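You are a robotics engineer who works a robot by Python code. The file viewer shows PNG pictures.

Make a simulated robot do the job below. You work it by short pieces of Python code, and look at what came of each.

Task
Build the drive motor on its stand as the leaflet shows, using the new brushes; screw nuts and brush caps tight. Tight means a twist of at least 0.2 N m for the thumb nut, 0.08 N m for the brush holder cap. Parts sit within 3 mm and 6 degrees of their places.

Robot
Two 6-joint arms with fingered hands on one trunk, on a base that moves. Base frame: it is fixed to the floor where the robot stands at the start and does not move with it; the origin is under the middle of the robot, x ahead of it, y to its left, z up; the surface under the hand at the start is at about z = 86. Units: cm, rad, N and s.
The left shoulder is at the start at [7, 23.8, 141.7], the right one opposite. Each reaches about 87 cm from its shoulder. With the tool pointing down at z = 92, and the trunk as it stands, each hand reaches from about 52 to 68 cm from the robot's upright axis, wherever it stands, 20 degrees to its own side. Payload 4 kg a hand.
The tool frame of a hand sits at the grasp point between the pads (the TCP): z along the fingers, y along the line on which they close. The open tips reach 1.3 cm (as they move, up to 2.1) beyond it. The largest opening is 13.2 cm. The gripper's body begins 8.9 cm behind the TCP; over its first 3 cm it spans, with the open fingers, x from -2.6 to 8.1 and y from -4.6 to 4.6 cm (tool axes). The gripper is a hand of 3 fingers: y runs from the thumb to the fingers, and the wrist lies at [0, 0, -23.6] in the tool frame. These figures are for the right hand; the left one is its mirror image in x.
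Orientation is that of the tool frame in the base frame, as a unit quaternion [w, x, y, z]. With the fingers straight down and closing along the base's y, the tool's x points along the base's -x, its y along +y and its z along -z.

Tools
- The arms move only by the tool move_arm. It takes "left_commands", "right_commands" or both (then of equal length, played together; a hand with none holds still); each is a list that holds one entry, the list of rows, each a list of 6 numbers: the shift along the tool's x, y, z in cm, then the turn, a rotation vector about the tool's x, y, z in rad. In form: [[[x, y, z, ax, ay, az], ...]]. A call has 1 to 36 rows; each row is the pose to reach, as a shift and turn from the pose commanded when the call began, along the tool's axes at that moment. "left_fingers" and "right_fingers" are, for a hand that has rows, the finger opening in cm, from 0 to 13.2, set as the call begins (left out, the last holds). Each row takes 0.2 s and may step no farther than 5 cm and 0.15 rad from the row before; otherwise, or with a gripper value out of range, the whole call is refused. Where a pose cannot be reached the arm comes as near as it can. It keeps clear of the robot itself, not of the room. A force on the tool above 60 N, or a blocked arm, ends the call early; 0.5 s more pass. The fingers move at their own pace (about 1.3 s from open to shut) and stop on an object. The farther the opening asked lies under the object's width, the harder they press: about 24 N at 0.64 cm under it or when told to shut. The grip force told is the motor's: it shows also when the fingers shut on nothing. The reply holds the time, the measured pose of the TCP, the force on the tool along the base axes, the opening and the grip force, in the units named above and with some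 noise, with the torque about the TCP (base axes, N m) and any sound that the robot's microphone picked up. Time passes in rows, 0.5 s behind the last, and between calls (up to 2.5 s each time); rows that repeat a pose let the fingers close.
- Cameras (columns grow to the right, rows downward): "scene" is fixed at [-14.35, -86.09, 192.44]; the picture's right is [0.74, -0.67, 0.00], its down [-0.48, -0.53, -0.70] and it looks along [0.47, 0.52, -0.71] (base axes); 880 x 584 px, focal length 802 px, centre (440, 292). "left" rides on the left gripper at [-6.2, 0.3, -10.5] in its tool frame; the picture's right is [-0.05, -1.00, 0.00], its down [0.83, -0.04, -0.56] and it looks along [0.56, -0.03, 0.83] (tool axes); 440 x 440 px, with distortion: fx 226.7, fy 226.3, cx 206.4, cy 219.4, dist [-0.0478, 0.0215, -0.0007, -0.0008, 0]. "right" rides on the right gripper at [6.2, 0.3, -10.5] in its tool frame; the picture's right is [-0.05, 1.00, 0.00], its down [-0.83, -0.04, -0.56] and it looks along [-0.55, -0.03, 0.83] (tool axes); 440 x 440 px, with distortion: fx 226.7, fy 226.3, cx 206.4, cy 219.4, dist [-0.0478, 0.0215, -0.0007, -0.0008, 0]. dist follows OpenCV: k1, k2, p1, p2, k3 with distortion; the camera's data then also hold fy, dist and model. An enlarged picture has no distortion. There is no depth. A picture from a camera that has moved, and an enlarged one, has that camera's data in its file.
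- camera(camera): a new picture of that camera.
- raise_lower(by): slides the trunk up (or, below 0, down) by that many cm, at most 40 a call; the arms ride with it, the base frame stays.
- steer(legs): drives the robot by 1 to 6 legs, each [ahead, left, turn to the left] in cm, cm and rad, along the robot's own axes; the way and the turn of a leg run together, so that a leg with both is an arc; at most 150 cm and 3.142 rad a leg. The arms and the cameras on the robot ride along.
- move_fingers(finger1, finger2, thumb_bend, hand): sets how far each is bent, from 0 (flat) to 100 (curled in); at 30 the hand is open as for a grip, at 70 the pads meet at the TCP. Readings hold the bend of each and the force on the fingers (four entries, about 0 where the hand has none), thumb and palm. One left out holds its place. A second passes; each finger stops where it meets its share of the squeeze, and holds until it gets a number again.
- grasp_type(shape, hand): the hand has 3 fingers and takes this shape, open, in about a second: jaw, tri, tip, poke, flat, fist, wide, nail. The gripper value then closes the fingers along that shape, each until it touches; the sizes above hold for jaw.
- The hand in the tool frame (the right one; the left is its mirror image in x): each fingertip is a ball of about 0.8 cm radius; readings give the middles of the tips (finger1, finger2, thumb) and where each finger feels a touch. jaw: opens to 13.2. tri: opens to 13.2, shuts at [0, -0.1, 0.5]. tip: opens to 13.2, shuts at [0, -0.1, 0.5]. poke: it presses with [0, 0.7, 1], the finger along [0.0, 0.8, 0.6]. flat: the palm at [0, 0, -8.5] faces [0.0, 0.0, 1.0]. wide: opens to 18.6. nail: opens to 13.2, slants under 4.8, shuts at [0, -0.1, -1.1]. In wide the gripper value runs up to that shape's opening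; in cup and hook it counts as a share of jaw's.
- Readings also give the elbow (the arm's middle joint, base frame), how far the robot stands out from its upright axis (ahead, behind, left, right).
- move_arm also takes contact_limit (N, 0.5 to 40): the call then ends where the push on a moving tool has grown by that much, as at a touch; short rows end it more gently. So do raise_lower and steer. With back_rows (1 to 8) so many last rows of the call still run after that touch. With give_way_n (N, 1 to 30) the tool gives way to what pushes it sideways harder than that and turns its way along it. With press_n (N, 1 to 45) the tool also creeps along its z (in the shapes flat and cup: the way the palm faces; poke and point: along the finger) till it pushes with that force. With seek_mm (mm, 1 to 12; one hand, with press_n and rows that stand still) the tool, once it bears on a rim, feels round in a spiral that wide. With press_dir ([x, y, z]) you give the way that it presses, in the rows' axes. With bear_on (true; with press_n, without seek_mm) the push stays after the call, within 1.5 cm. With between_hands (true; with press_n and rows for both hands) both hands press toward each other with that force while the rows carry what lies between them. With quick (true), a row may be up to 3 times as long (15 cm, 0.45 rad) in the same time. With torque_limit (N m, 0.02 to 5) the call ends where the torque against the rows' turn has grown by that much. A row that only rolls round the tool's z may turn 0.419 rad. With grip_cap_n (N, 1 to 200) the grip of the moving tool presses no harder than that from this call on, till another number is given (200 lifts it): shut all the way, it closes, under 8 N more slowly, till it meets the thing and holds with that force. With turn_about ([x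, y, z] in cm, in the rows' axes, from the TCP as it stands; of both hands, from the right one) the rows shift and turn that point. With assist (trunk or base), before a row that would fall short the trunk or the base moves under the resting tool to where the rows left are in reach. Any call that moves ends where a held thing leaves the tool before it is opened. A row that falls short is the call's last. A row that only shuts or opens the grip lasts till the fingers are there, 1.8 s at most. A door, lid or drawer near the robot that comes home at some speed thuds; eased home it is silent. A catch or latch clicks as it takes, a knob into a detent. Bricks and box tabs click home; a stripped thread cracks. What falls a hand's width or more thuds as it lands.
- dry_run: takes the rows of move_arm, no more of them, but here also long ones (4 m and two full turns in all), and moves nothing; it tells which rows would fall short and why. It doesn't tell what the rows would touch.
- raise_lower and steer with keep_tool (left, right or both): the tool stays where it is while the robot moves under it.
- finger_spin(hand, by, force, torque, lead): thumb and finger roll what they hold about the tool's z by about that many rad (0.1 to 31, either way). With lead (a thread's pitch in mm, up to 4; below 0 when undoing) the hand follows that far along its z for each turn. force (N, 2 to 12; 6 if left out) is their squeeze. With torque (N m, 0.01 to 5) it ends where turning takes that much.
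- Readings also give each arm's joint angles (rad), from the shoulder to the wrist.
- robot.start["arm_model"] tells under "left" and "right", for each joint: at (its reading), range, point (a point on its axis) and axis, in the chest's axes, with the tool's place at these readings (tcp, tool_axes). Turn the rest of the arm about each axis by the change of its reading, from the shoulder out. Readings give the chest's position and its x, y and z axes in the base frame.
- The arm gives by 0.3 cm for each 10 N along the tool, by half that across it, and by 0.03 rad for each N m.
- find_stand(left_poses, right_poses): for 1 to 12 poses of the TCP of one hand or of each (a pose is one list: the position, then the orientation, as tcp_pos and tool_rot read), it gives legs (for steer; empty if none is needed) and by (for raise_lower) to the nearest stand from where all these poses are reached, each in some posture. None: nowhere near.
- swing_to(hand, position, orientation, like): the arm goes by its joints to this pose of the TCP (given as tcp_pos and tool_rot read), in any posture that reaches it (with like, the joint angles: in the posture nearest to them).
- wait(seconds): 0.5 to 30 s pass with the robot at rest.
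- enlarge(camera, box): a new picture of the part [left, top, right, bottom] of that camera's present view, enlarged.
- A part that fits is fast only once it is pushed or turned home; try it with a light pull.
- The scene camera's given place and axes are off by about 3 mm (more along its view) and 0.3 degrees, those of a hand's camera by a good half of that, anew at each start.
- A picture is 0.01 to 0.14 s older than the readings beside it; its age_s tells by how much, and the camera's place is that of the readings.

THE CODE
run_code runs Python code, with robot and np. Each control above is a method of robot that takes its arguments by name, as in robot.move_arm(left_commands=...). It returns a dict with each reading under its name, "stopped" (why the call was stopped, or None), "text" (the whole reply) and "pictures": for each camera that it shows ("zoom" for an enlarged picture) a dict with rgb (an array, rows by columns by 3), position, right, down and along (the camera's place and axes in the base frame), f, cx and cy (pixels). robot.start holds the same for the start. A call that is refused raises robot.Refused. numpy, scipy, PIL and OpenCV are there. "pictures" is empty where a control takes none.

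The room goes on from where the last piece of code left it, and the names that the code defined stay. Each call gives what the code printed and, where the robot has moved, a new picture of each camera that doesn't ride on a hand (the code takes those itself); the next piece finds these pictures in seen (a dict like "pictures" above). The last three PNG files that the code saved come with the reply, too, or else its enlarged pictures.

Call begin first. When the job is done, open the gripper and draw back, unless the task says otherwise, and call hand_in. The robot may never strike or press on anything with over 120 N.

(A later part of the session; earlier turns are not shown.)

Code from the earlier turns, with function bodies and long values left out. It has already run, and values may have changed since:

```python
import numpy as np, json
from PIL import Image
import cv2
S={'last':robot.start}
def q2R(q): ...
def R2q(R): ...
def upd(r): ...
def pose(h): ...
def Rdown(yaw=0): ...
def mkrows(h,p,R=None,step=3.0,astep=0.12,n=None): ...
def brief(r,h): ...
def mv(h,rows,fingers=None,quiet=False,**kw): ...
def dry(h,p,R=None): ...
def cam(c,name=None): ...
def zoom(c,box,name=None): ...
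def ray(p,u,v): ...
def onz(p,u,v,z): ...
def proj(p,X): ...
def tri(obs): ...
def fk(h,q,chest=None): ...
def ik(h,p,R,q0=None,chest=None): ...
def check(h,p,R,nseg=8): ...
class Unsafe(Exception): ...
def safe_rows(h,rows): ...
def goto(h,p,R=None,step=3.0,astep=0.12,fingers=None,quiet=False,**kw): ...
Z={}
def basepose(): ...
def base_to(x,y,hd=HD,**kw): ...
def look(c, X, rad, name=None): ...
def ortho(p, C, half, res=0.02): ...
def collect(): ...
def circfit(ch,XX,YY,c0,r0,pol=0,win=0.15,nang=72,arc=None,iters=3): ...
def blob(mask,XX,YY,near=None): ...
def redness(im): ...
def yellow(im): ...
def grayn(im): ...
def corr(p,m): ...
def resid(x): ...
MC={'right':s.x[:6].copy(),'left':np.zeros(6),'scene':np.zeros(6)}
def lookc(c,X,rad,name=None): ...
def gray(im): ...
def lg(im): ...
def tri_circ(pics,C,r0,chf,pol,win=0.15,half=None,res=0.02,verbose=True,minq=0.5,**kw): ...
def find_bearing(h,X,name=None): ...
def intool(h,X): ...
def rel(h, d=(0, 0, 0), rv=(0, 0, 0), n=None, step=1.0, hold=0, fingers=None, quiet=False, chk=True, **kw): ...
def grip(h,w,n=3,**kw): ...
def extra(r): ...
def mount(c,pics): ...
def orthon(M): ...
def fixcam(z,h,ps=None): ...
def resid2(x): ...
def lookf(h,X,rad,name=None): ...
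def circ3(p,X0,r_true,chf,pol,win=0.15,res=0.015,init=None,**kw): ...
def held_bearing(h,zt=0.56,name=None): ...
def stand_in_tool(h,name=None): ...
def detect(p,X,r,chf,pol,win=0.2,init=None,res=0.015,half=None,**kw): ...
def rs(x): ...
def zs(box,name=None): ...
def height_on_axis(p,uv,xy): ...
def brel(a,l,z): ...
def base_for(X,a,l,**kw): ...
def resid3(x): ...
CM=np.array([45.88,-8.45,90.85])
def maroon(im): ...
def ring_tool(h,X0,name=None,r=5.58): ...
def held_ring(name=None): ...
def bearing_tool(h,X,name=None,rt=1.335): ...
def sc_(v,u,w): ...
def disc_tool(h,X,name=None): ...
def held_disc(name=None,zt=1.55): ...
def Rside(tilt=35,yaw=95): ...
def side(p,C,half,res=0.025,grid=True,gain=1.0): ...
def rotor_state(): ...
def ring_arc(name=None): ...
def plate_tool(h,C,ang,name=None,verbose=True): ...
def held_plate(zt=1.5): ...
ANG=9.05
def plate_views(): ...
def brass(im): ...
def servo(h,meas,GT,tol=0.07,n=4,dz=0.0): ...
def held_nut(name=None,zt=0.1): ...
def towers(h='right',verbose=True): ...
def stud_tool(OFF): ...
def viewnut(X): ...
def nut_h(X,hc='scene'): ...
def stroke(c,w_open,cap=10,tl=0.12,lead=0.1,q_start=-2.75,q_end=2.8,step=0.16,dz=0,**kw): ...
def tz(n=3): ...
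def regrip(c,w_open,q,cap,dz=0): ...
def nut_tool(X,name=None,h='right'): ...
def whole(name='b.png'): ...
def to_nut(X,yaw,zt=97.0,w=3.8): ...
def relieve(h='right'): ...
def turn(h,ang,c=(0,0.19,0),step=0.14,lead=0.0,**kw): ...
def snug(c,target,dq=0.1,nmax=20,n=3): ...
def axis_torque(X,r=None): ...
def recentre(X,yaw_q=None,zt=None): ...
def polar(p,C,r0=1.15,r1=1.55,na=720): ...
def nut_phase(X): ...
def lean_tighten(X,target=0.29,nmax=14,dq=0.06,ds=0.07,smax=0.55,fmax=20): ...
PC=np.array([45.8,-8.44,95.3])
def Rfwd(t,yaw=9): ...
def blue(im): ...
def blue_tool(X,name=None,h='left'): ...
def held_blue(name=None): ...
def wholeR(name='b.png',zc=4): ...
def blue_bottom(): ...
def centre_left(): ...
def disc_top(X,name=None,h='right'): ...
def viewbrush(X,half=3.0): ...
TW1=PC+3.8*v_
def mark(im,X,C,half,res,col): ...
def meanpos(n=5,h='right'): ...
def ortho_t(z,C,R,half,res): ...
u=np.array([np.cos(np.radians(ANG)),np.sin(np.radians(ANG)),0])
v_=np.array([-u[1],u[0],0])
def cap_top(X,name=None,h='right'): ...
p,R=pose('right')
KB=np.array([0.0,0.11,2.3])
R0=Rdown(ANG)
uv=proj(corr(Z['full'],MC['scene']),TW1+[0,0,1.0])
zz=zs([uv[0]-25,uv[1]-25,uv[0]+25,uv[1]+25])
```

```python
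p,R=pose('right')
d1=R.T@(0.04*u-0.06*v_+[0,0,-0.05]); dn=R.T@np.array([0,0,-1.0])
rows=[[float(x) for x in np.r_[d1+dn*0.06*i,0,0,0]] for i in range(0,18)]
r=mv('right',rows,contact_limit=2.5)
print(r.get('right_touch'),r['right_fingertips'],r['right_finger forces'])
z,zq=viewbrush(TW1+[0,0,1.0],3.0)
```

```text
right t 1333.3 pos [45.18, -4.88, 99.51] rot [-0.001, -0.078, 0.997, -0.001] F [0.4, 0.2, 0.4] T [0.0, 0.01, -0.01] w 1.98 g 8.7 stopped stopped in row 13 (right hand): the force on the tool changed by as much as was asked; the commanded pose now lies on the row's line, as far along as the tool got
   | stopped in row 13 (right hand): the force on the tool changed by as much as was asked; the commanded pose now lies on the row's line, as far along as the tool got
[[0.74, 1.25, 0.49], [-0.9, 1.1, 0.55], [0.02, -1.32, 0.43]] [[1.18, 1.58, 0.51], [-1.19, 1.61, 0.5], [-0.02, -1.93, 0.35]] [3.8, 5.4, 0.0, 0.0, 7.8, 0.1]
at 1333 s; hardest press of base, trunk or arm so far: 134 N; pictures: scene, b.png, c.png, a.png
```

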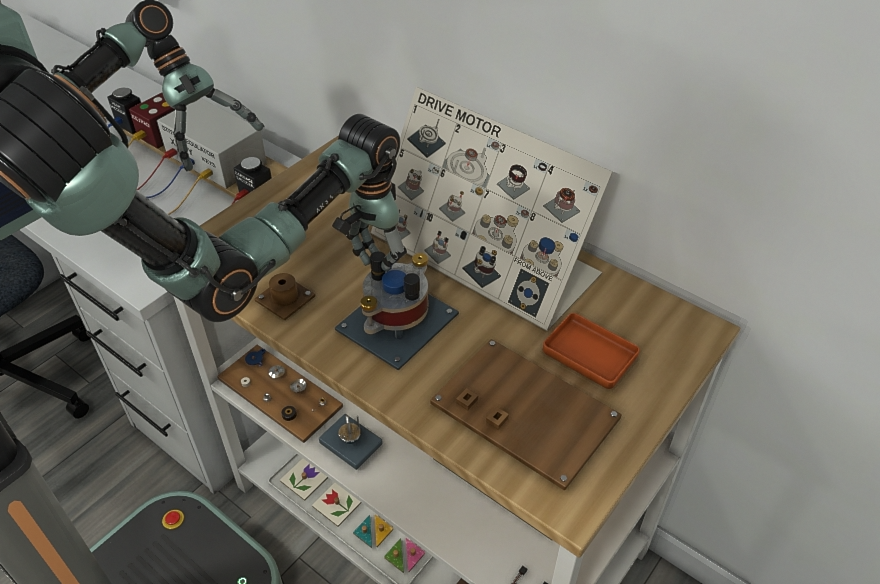

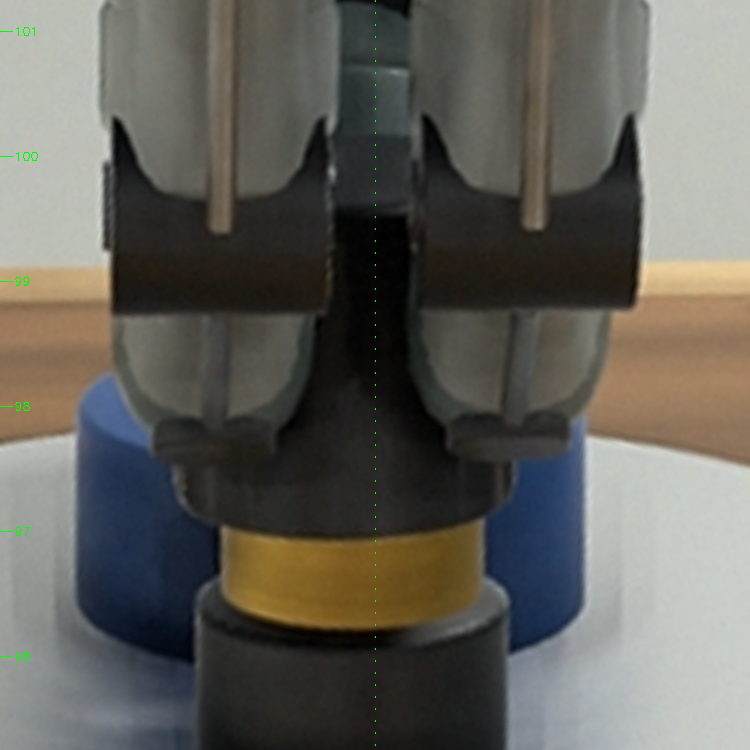

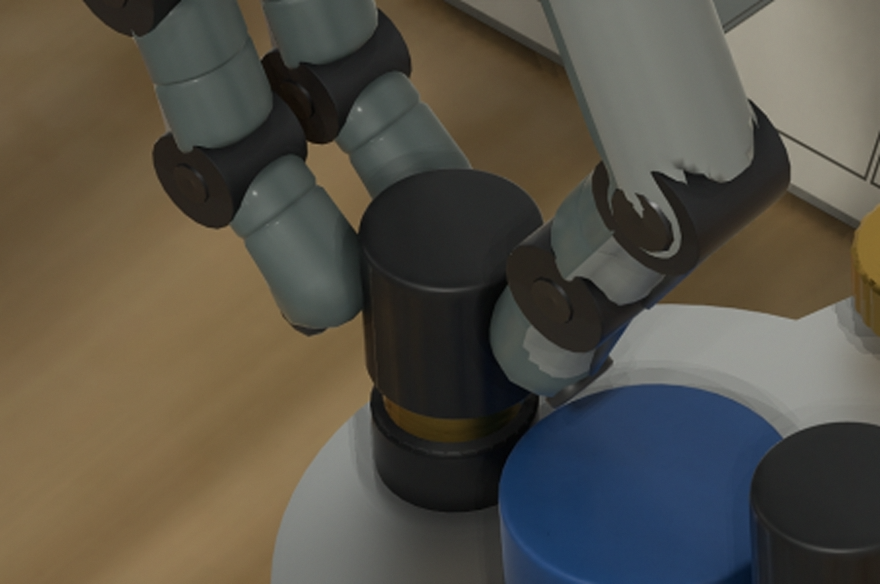

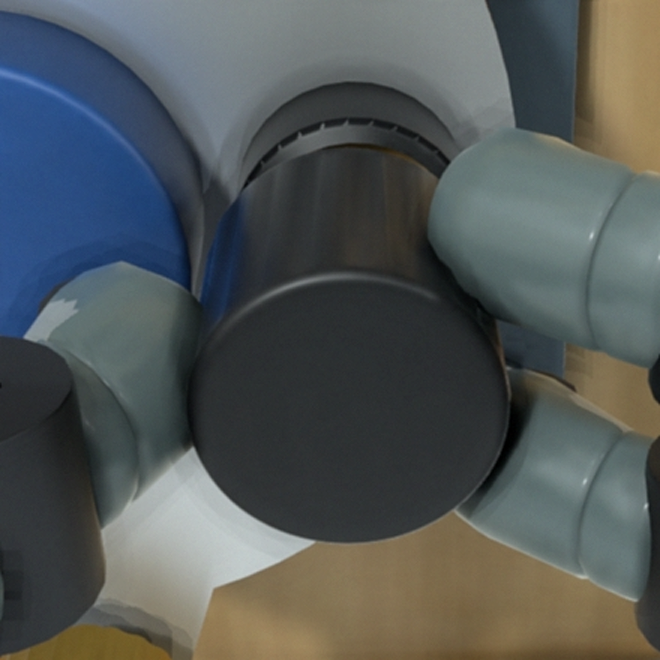

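```python
p,R=pose('right')
d1=R.T@(-0.075*u+0.075*v_)
rows=[[float(x) for x in np.r_[d1*min(1,(i+1)/5),0,0,0]] for i in range(10)]
r=mv('right',rows,press_n=1.5)
print(r.get('right_touch'),r['right_fingertips'],r['right_finger forces'])
z,zq=viewbrush(TW1+[0,0,1.0],3.0)
```

```text
right t 1335.4 pos [45.06, -4.93, 99.28] rot [0.0, -0.078, 0.997, -0.001] F [2.4, 1.8, 2.7] T [0.03, -0.03, 0.04] w 1.97 g 8.1 stopped None
[[0.78, 1.23, 0.57], [-0.89, 1.17, 0.47], [-0.05, -1.2, 0.42]] [[1.18, 1.58, 0.51], [-1.2, 1.72, 0.51], [-0.02, -1.93, 0.35]] [3.5, 6.3, 0.1, 0.1, 7.1, 0.0]
at 1335 s; hardest press of base, trunk or arm so far: 134 N; pictures: scene, b.png, c.png, a.png
```

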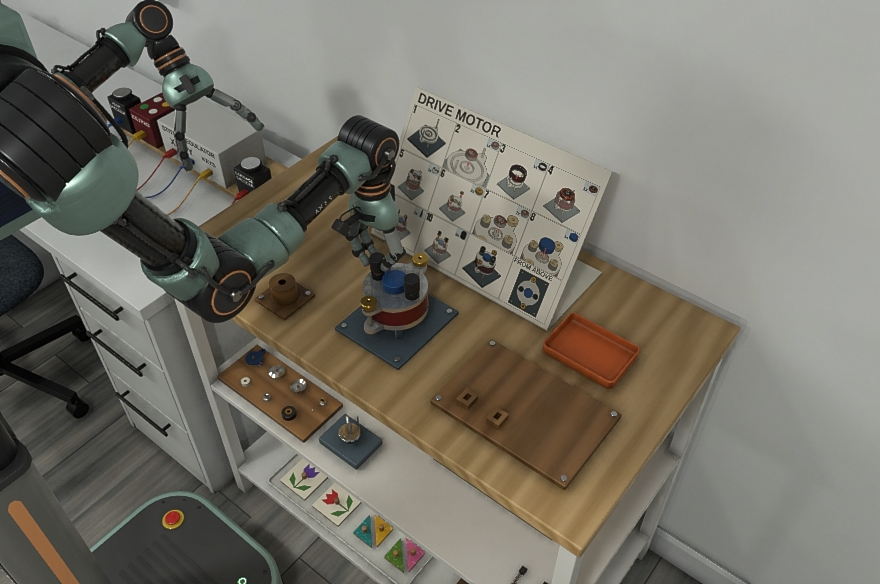

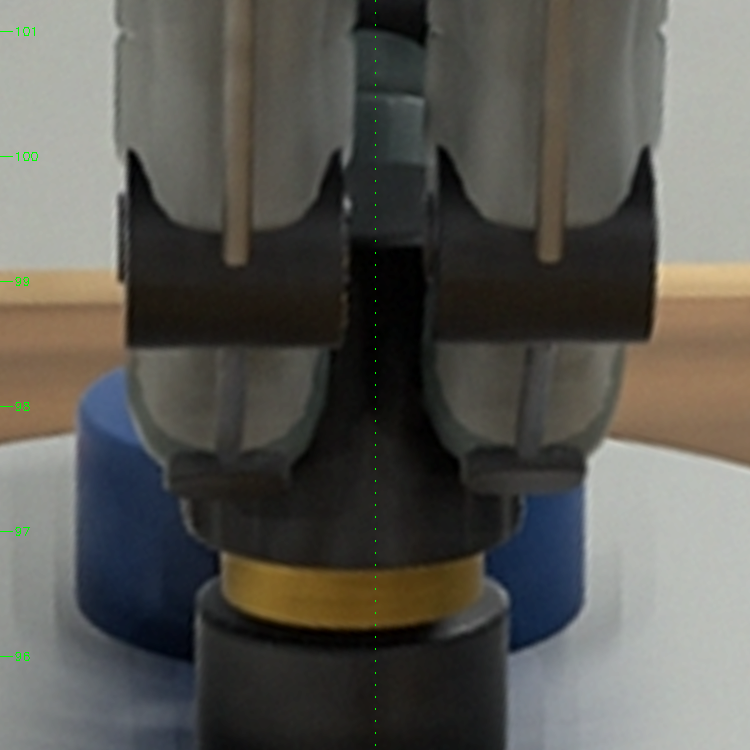

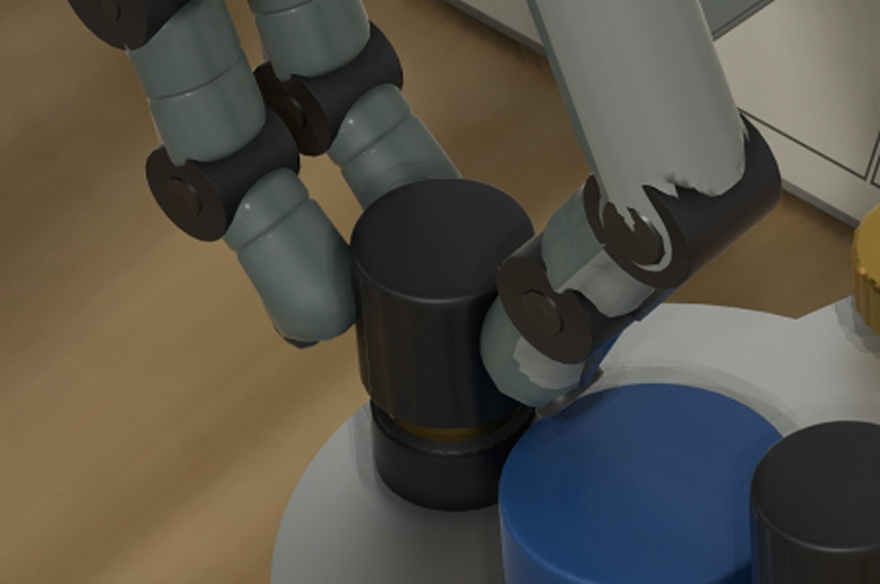

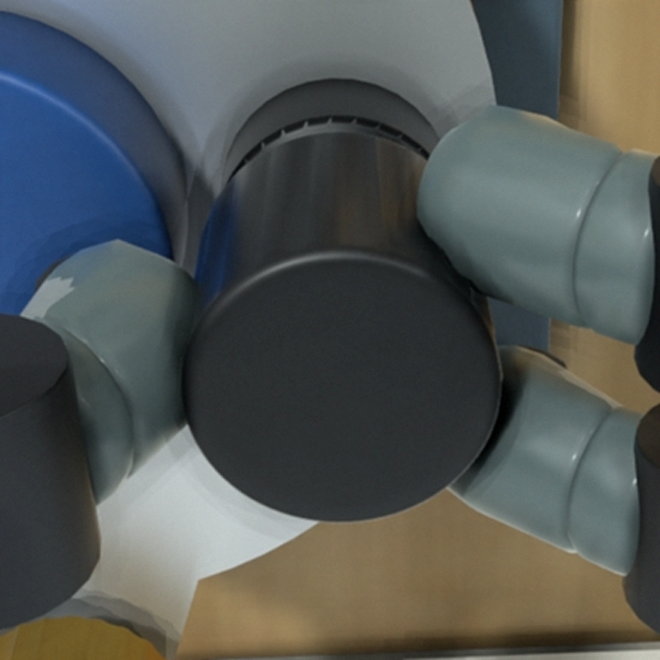

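```python
KC=(0.0,0.12,0)
relieve()
for ang in (1.5,1.45,1.35):
    r=turn('right',ang,KC,step=0.12,press_n=2.5,torque_limit=0.12)
    if r['stopped']: break
    relieve()
print(r['right_fingertips'],r.get('right_touch'))
z,zq=viewbrush(TW1+[0,0,1.0],3.0)
```

```text
side force [2.58 1.38 1.82] -> [0.56, 1.08, 2.63]
right t 1340.8 pos [45.19, -4.77, 99.27] rot [0.001, 0.622, 0.783, -0.001] F [0.2, 1.9, 2.4] T [0.04, 0.0, 0.02] w 1.98 g 8.3 stopped None
   wrist turned 1.497 q7 -0.07 ff [5.3, 5.2, 0.1, 0.0, 7.7, 0.1]
side force [0.28 2.57 2.31] -> [0.96, 0.66, 0.97]
right t 1346.2 pos [45.19, -4.51, 99.16] rot [0.001, 0.985, 0.172, 0.001] F [3.2, -1.0, 2.5] T [0.01, -0.01, 0.0] w 1.97 g 8.3 stopped None
   wrist turned 1.458 q7 1.386 ff [5.6, 4.9, 0.1, 0.0, 7.1, 0.0]
side force [2.58 0.42 2.31] -> [1.98, -0.6, 1.17]
right t 1351.4 pos [45.35, -4.72, 99.15] rot [0.002, 0.878, -0.478, 0.001] F [2.2, -0.6, 2.4] T [-0.02, -0.01, 0.05] w 1.97 g 8.1 stopped None
   wrist turned 1.348 q7 2.73 ff [4.7, 4.7, 0.0, 0.0, 8.1, 0.0]
side force [ 1.53 -1.2   2.94] -> [0.46, -1.99, 3.27]
[[1.18, 1.58, 0.51], [-1.2, 1.72, 0.51], [-0.05, -1.76, 0.34]] [[0.73, 1.15, 0.49], [-0.91, 1.17, 0.51], [0.02, -1.11, 0.43]]
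at 1354 s; hardest press of base, trunk or arm so far: 134 N; pictures: scene, b.png, c.png, a.png
```

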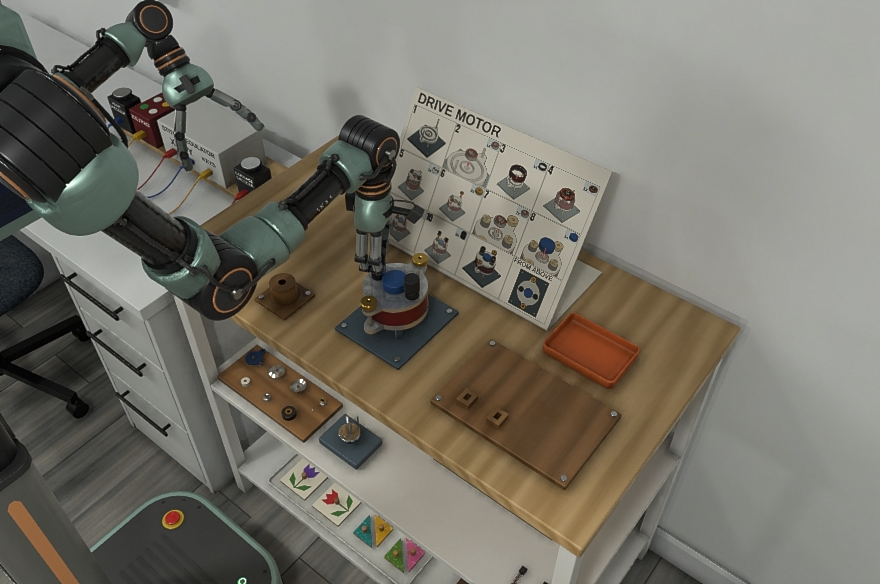

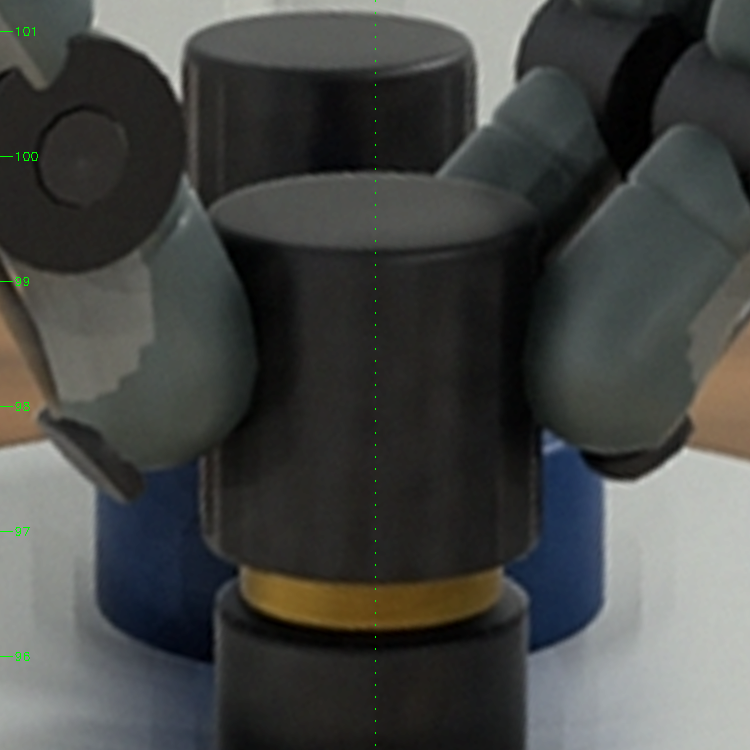

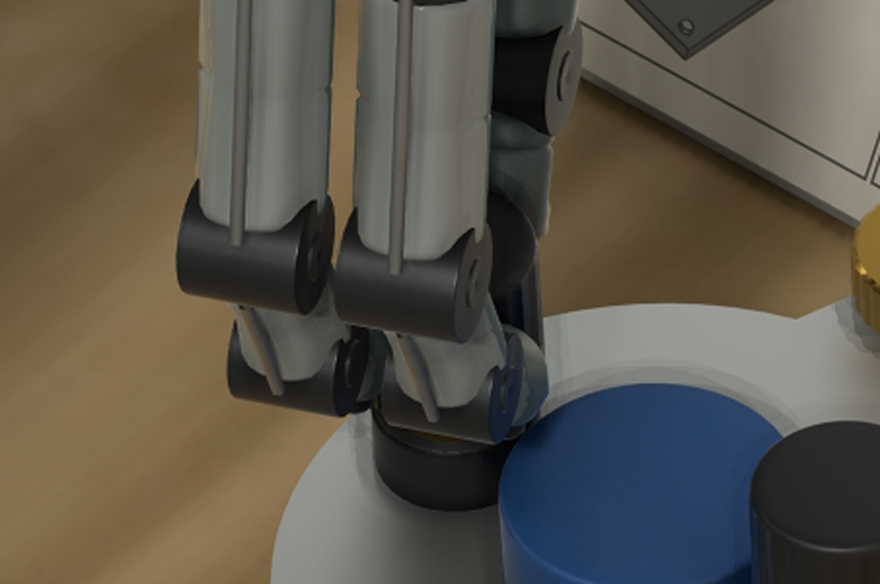

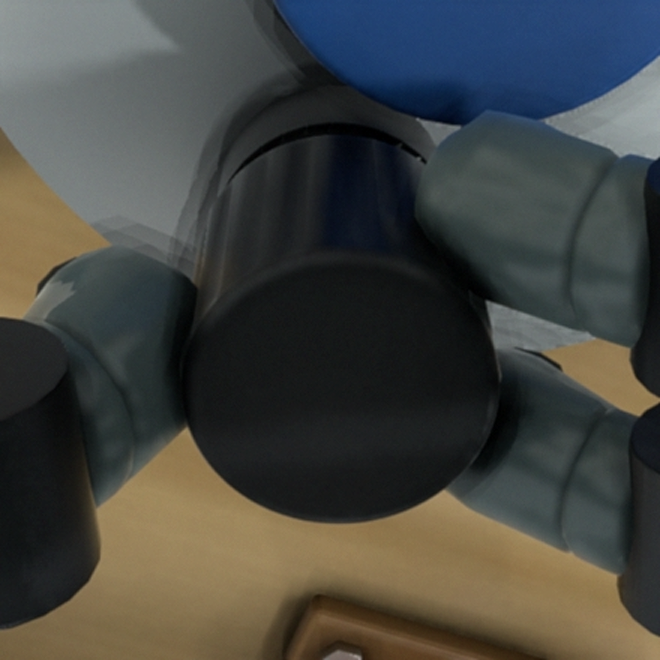

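```python
KC=(0.0,0.17,0)
r=stroke(KC,3.3,cap=12,tl=0.08,lead=0.14,dz=0.15,step=0.16)
print(r['right_fingertips'],r.get('right_touch'))
if not r['stopped']:
    r=stroke(KC,3.3,cap=12,tl=0.08,lead=0.14,dz=0.1,step=0.14,q_end=2.2)
    print(r['right_fingertips'],r.get('right_touch'))
print('T',tz(4))
z,zq=viewbrush(TW1+[0,0,1.0],3.0)
```

```text
grip w 1.81 F [1.4, -0.3, 0.2] z [45.41, -4.74, 99.19] [[0.83, 1.28, 0.49], [-0.77, 1.15, 0.51], [-0.09, -1.1, 0.43]]
right t 1369.6 pos [45.5, -4.72, 99.03] rot [0.002, 0.86, -0.51, -0.002] F [-0.7, 1.0, 0.1] T [0.0, 0.01, 0.02] w 1.84 g 8.6 stopped None
   wrist turned 5.545 q7 2.8 ff [4.3, 5.0, 0.0, 0.0, 7.1, 0.0]
[[1.2, 1.67, 0.59], [-1.23, 1.71, 0.51], [0.04, -1.75, 0.39]] [[0.61, 1.27, 0.51], [-0.82, 1.19, 0.53], [-0.16, -1.09, 0.38]]
grip w 1.97 F [0.5, 0.0, 0.8] z [45.44, -4.81, 99.07] [[0.85, 1.28, 0.5], [-0.78, 1.33, 0.53], [0.16, -1.05, 0.4]]
right t 1384.7 pos [45.21, -4.52, 99.06] rot [0.001, 0.972, -0.234, -0.002] F [-0.6, 2.1, 0.7] T [0.01, 0.0, -0.01] w 1.82 g 12.6 stopped None
   wrist turned 4.953 q7 2.204 ff [5.5, 5.9, 0.0, 0.1, 11.1, 0.1]
[[1.16, 1.67, 0.48], [-1.23, 1.8, 0.51], [0.04, -1.79, 0.34]] [[0.82, 1.29, 0.47], [-0.7, 1.3, 0.55], [-0.05, -1.14, 0.37]]
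T 0.007500000000000001
at 1387 s; hardest press of base, trunk or arm so far: 134 N; pictures: scene, b.png, c.png, a.png
```

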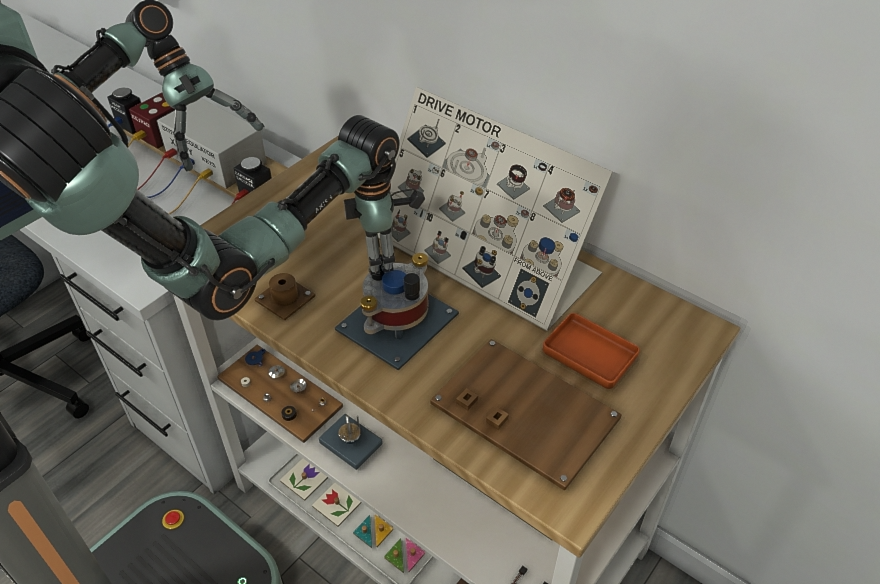

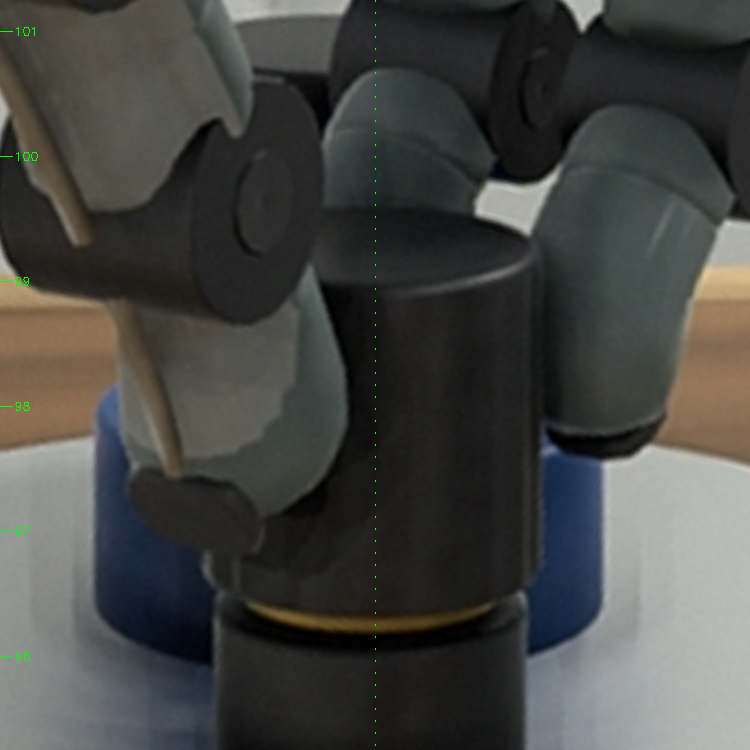

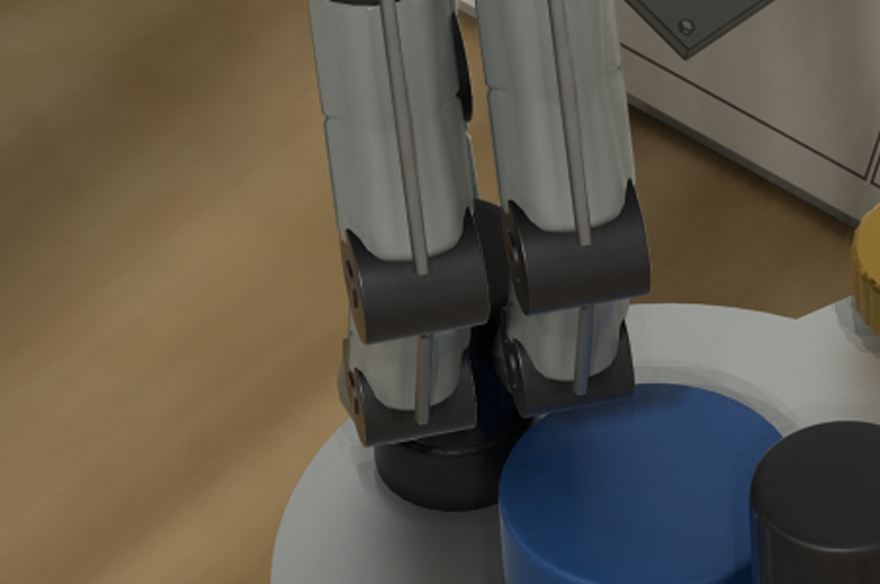

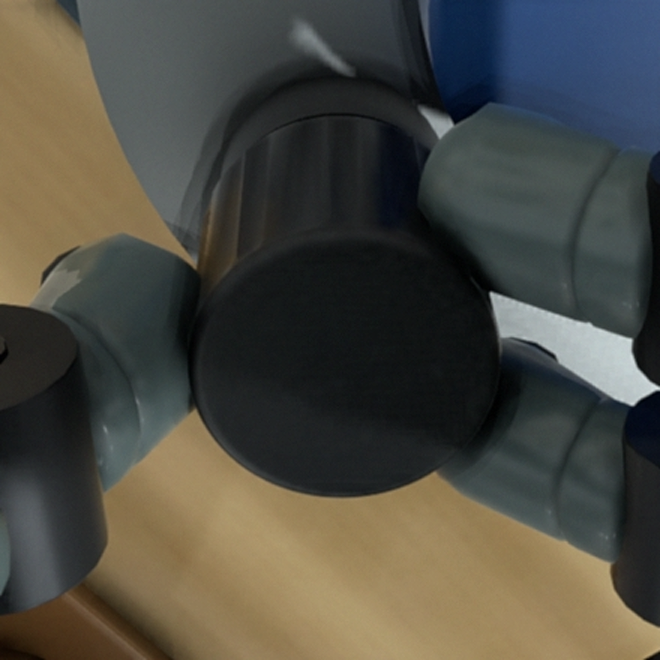

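```python
regrip(KC,3.3,-2.5,16,dz=0.0)
print('T0',tz(3))
t=snug(KC,0.125,dq=0.12,nmax=20,n=3)
t1=tz(12); print('held',t1,S['last']['right_mean force'])
z,zq=viewbrush(TW1+[0,0,1.0],3.0)
```

```text
grip 1.72 16.1 [1.0, -0.9, 0.1] [45.43, -4.83, 99.08] [[0.83, 1.28, 0.47], [-0.94, 1.29, 0.5], [0.04, -1.15, 0.37]]
T0 0.0033333333333333335
  T 0.020 F [2.62, -2.03, -0.05] tips y [ 1.71  1.66 -1.69] q7 -2.384
  T 0.017 F [1.31, -0.94, 0.12] tips y [ 1.71  1.66 -1.69] q7 -2.265
  T 0.030 F [0.61, -0.87, -0.13] tips y [ 1.71  1.66 -1.69] q7 -2.147
  T 0.030 F [0.65, -0.18, 0.17] tips y [ 1.71  1.66 -1.69] q7 -2.025
  T 0.067 F [0.43, -0.81, -0.17] tips y [ 1.71  1.66 -1.69] q7 -1.902
  T 0.060 F [2.01, -0.27, 0.25] tips y [ 1.71  1.66 -1.69] q7 -1.785
  T 0.133 F [2.51, -1.67, -0.11] tips y [ 1.71  1.66 -1.69] q7 -1.662
held 0.10833333333333335 [2.6, -2.25, -0.05]
at 1418 s; hardest press of base, trunk or arm so far: 134 N; pictures: scene, b.png, c.png, a.png
```

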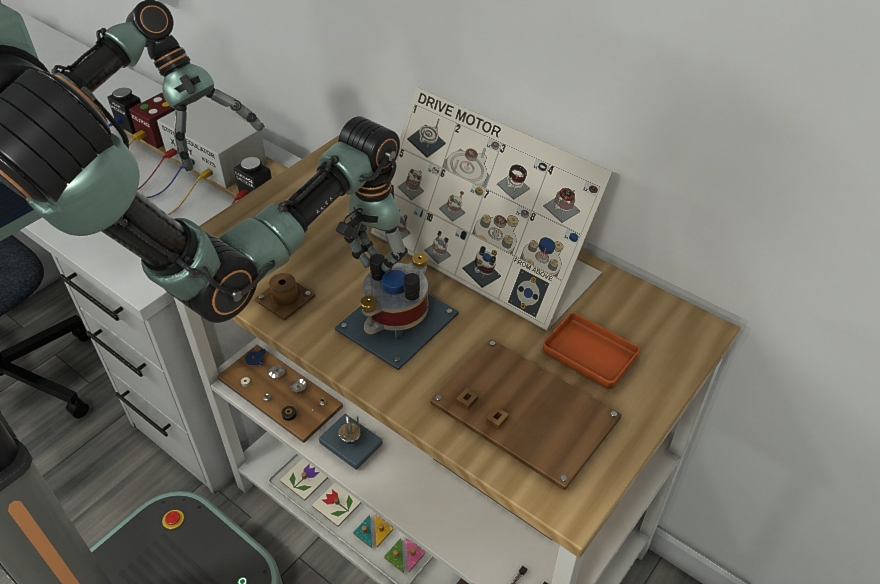

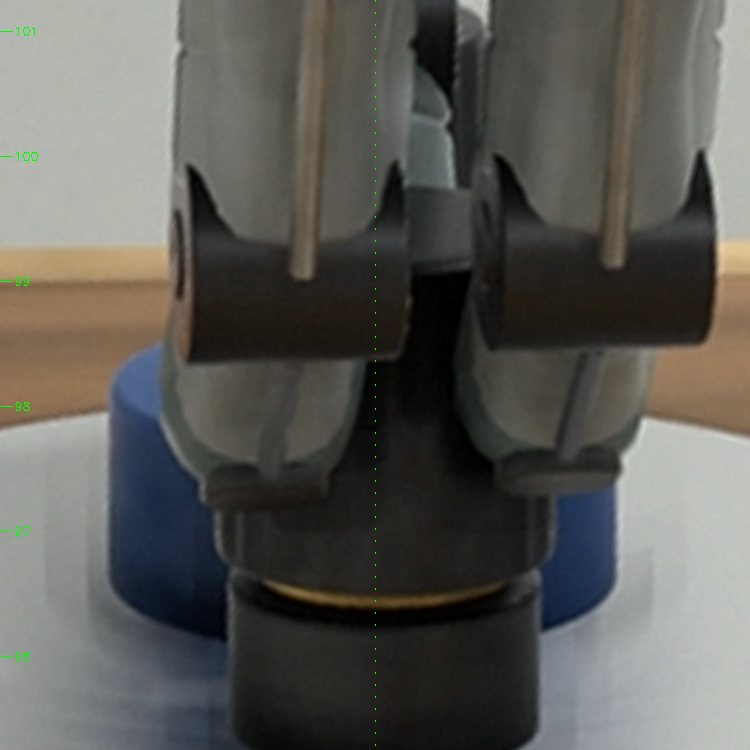

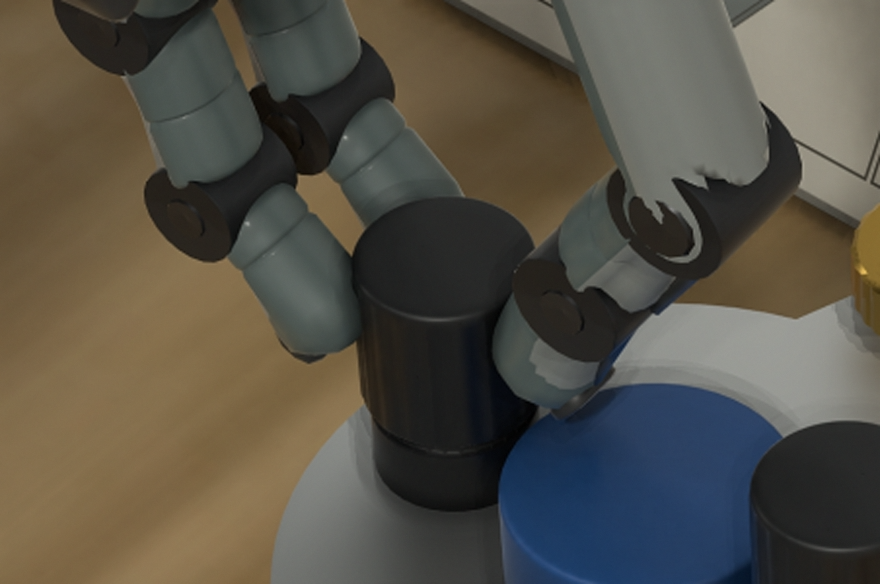

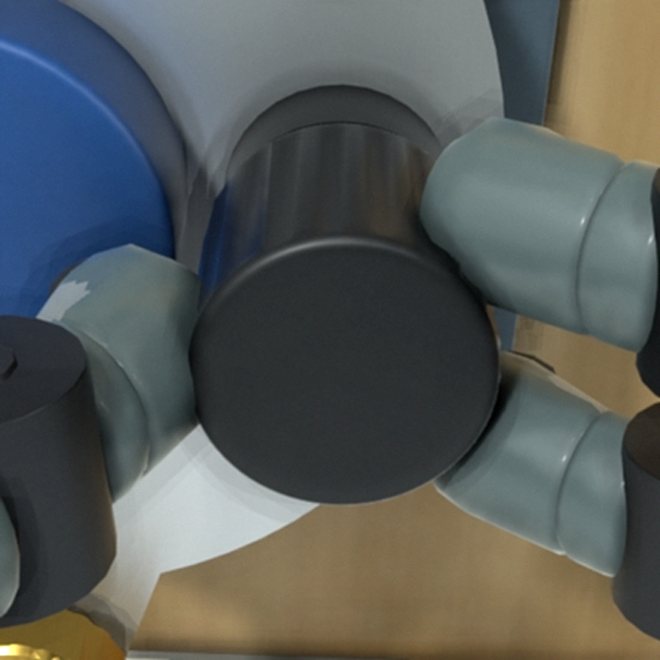

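```python
r=turn('right',0.11,KC,step=0.05,quiet=True); extra(r)
t1=tz(12); print('held',t1,S['last']['right_mean force'],S['last']['right_joint angles'][6])
```

```text
held 0.13 [3.14, -1.63, 0.21] -1.553
at 1425 s; hardest press of base, trunk or arm so far: 134 N; pictures: scene
```

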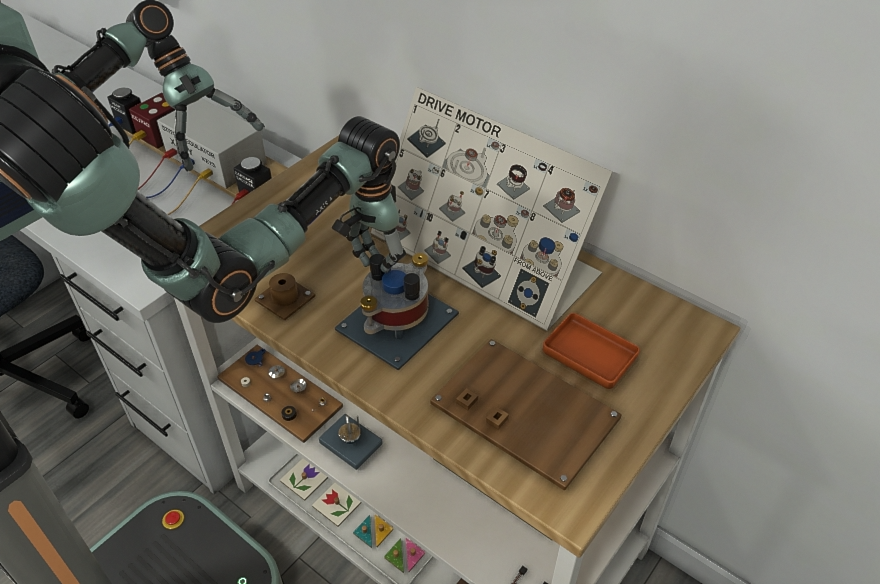

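```python
grip('right',3.6,3)
print('free',tz(8))
rel('right',[0,0,7],step=1.0)
p,R=pose('right')
goto('right',np.r_[PC[:2]+1.0*u[:2],106.5],Rdown(ANG),step=1.5,fingers=8)
z=lookf('right',PC+[0,0,1],9.5); Image.fromarray(np.clip(1.4*cv2.resize(z['rgb'],(800,800),interpolation=cv2.INTER_CUBIC),0,255).astype(np.uint8)).save('a.png')
zq=lookf('left',CM+[0,0,2.5],11); im,e=side(zq,CM+[0,0,2.5],9.5,0.02,gain=1.3); Image.fromarray(im).save('b.png')
zs([340,225,560,371],'c.png')
```

```text
right t 1426.9 pos [45.19, -4.83, 99.15] rot [0.001, -0.068, 0.998, -0.002] F [0.6, -0.1, 0.3] T [0.0, 0.0, -0.01] w 3.63 g 0.0 stopped None
   tips [[1.25, 2.6, 0.44], [-1.23, 2.67, 0.48], [0.0, -2.62, 0.37]] ff [0.1, 0.0, 0.0, 0.0, 0.1, 0.0]
free -0.00125
right t 1433.0 pos [45.37, -4.9, 106.04] rot [0.001, -0.068, 0.998, -0.002] F [-0.9, -0.3, -0.2] T [-0.03, -0.01, 0.0] w 3.63 g 0.1 stopped None
right t 1433.9 pos [46.87, -8.38, 106.49] rot [-0.001, -0.081, 0.997, 0.001] F [-0.3, -0.5, -0.8] T [-0.02, 0.05, 0.03] w 7.9 g 0.1 stopped None
at 1434 s; hardest press of base, trunk or arm so far: 134 N; pictures: scene, a.png, b.png, c.png
```

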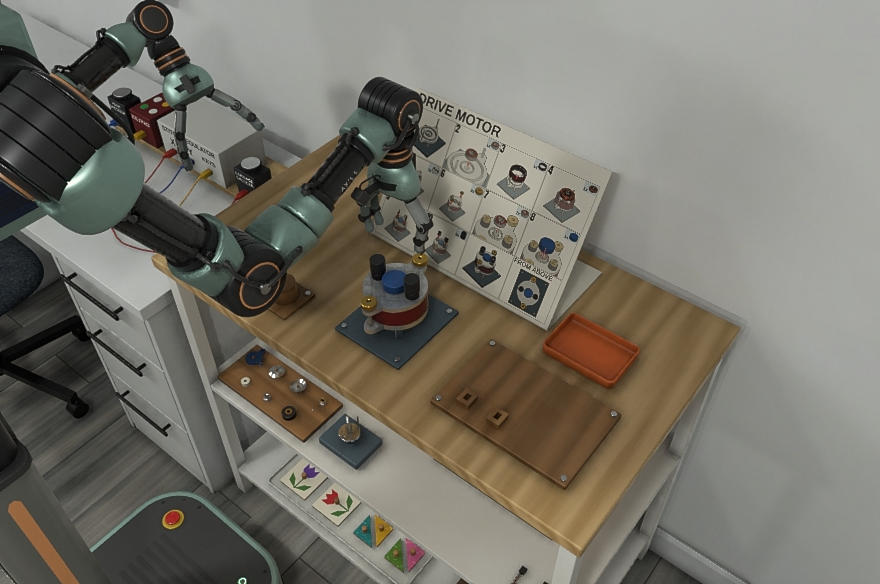

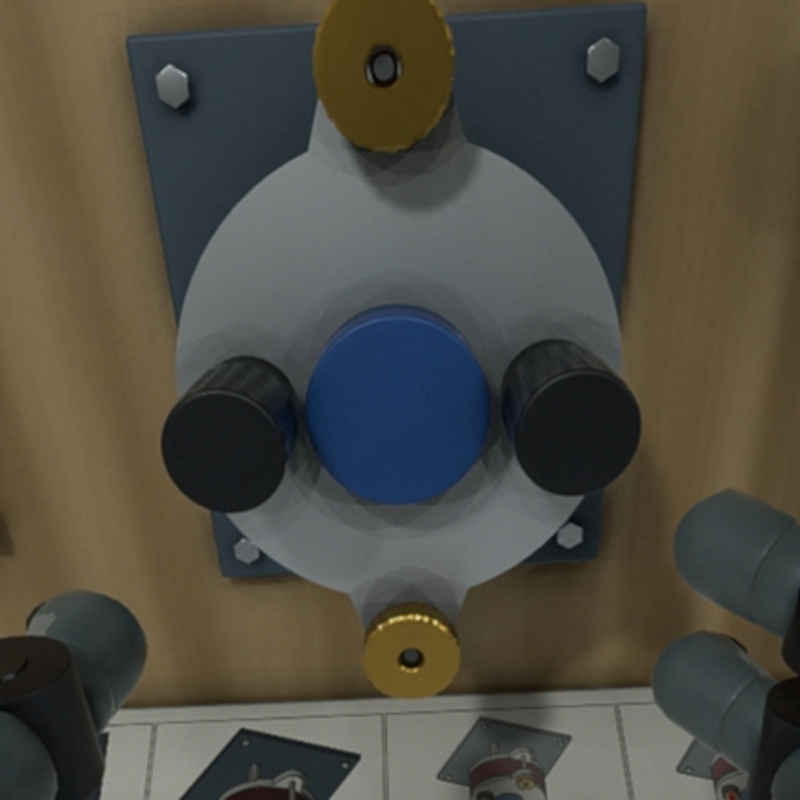

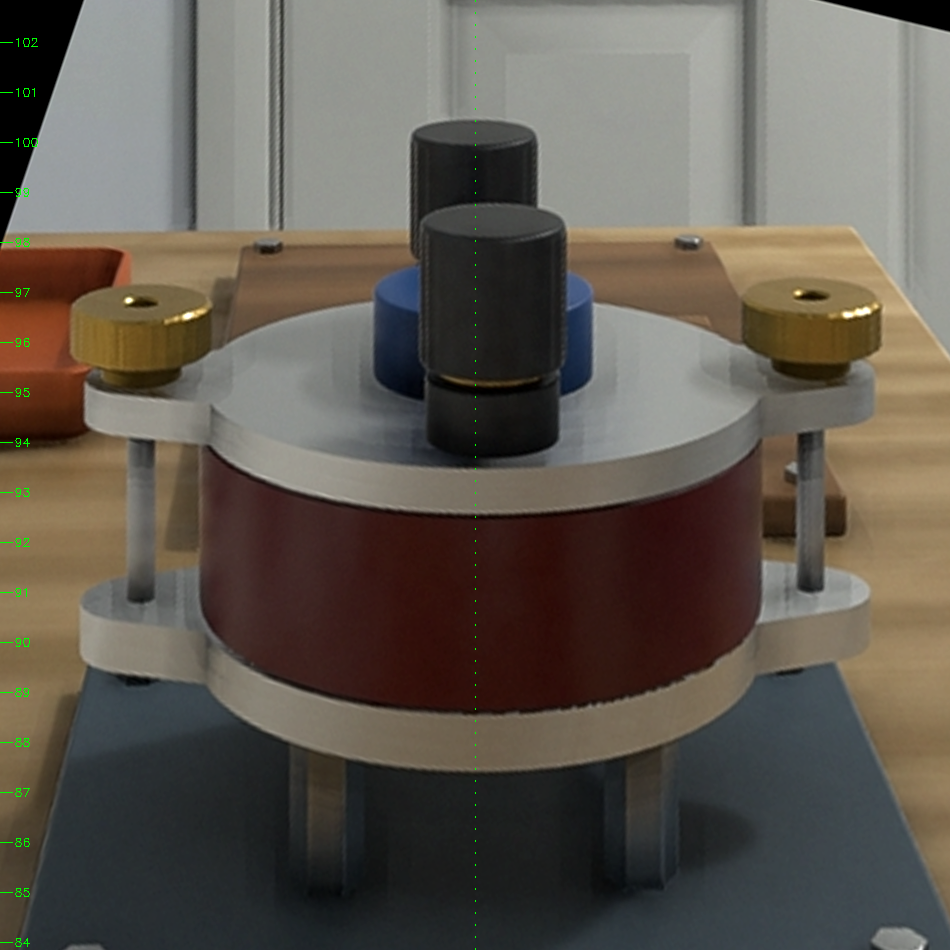

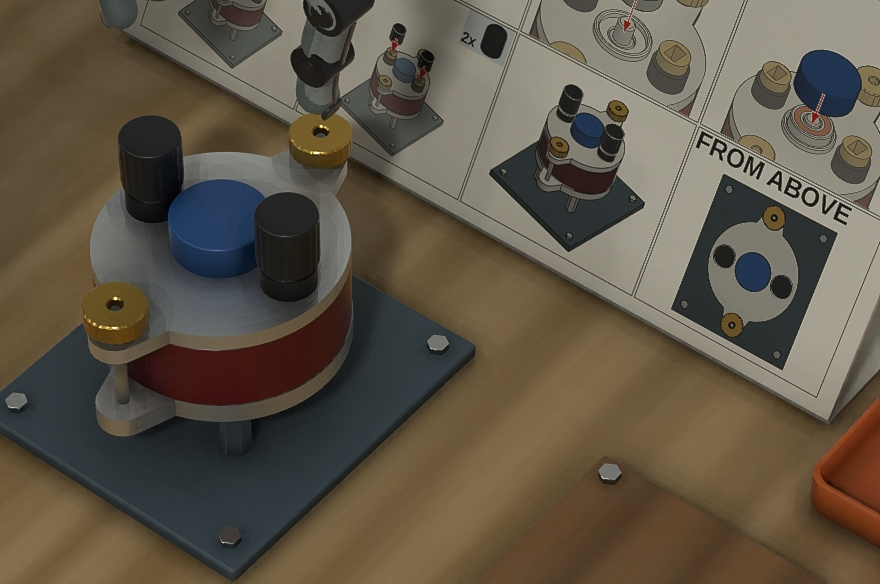

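```python
p,R=pose('right')
goto('right',p+[0,0,8],R,step=1.5,fingers=13.2)
p,R=pose('right')
try:
    goto('right',p-9*u-14*v_+[0,0,3],R,step=2)
except Exception as e: print('no',e)
print(pose('left')[0],S['last']['left_width'],S['last']['right_width'])
r=upd(robot.wait(seconds=3)); print(r['text'][-200:])
zs([200,180,660,485],'c.png')
```

```text
Traceback (most recent call last):
  File "code160", line 2, in <module>
    goto('right',p+[0,0,8],R,step=1.5,fingers=13.2)
    ~~~~^^^^^^^^^^^^^^^^^^^^^^^^^^^^^^^^^^^^^^^^^^^
  File "code5", line 18, in goto
    safe_rows(h,rows[:36])
    ~~~~~~~~~^^^^^^^^^^^^^
  File "code5", line 10, in safe_rows
    if 'every row is in reach' not in r['text']: raise Unsafe(r['text'])
                                                 ^^^^^^^^^^^^^^^^^^^^^^^
Unsafe: right hand would fall short: row 2, 3, 4, 5, 6 (row 2: joint 5 at its end (1 is at the shoulder); short by 1.2 cm and 0.0 rad; no clear posture reaches the last pose from here; it does with the base -7.1 cm ahead and 7.1 to the left; it does with the tool turned by [0.209, -0.157, 0.0] rad about the base axes; with assist the robot looks for a place from which the rows are in reach)
right fingertips at the last pose, as now bent (base frame): [[44.7, -3.7, 114.1], [47.1, -3.5, 114.0], [47.5, -13.1, 114.1]]
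at 1434 s; hardest press of base, trunk or arm so far: 134 N; pictures: scene
```

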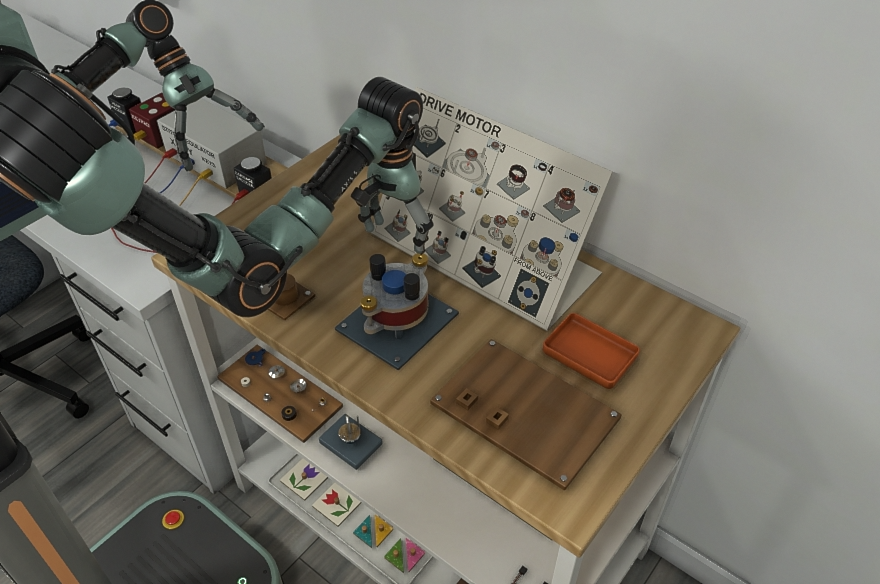

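```python
grip('right',13.2,4)
base_to(-11.0,-9.0)
print(pose('left')[0],pose('right')[0],S['last']['left_width'],S['last']['right_width'])
r=upd(robot.wait(seconds=3)); print(r['text'][-120:])
zs([325,235,475,375],'c.png')
```

```text
right t 1435.5 pos [46.76, -8.36, 106.66] rot [-0.001, -0.08, 0.997, 0.0] F [0.7, -0.5, 0.4] T [0.02, 0.02, -0.02] w 13.16 g 0.1 stopped None
   tips [[1.24, 7.43, 0.46], [-1.17, 7.45, 0.43], [0.0, -7.46, 0.37]] ff [0.0, 0.1, 0.0, 0.0, 0.1, 0.0]
base [-10.87   -9.52    0.156] [-11.24, -9.37, 0.152] stopped None L [38.15, 14.16, 106.09] R [45.43, -27.25, 106.45]
[ 38.15  14.16 106.09] [ 45.43 -27.25 106.45] 13.16 13.16
7], [-0.1555, 0.9878, -0.0001], [0.0027, 0.0005, 1.0]]
hardest press of base, trunk or arm so far: 134 N
stops so far: 1
at 1441 s; hardest press of base, trunk or arm so far: 134 N; pictures: scene, c.png
```

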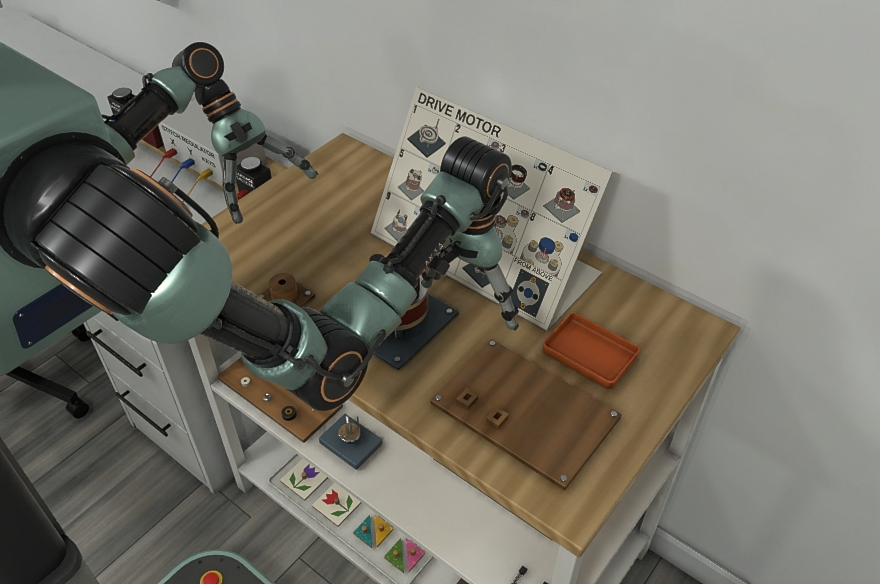

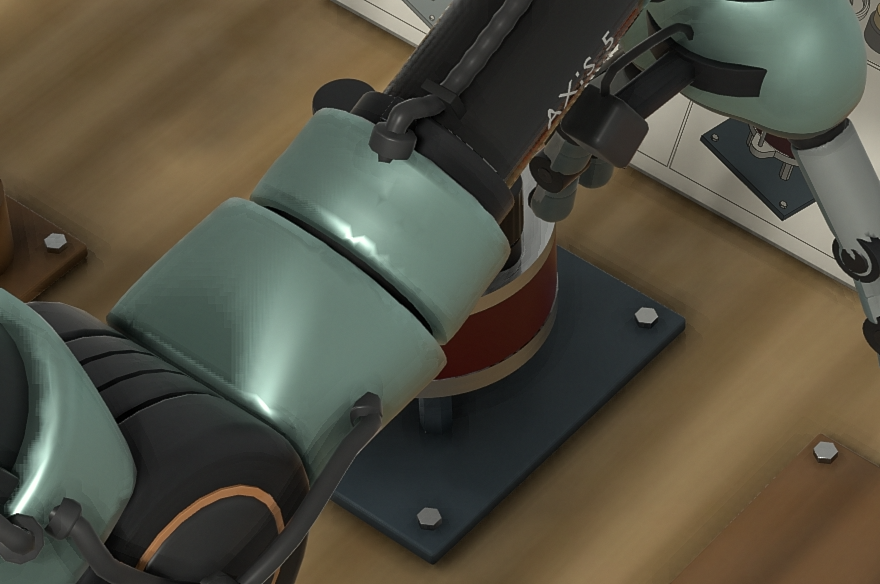

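```python
base_to(-20.8,-11.1)
zq=lookf('left',CM+[0,0,3],11); Image.fromarray(np.clip(1.3*cv2.resize(zq['rgb'],(800,800),interpolation=cv2.INTER_CUBIC),0,255).astype(np.uint8)).save('b.png')
zs([325,235,475,375],'c.png')
print(S['last']['text'][-120:])
```

```text
base [-20.84  -11.21    0.156] [-20.56, -11.4, 0.151] stopped None L [28.27, 12.4, 106.14] R [35.73, -29.05, 106.65]
.0005], [-0.1555, 0.9878, 0.0], [0.0005, 0.0001, 1.0]]
hardest press of base, trunk or arm so far: 134 N
stops so far: 1
at 1442 s; hardest press of base, trunk or arm so far: 134 N; pictures: scene, b.png, c.png
```

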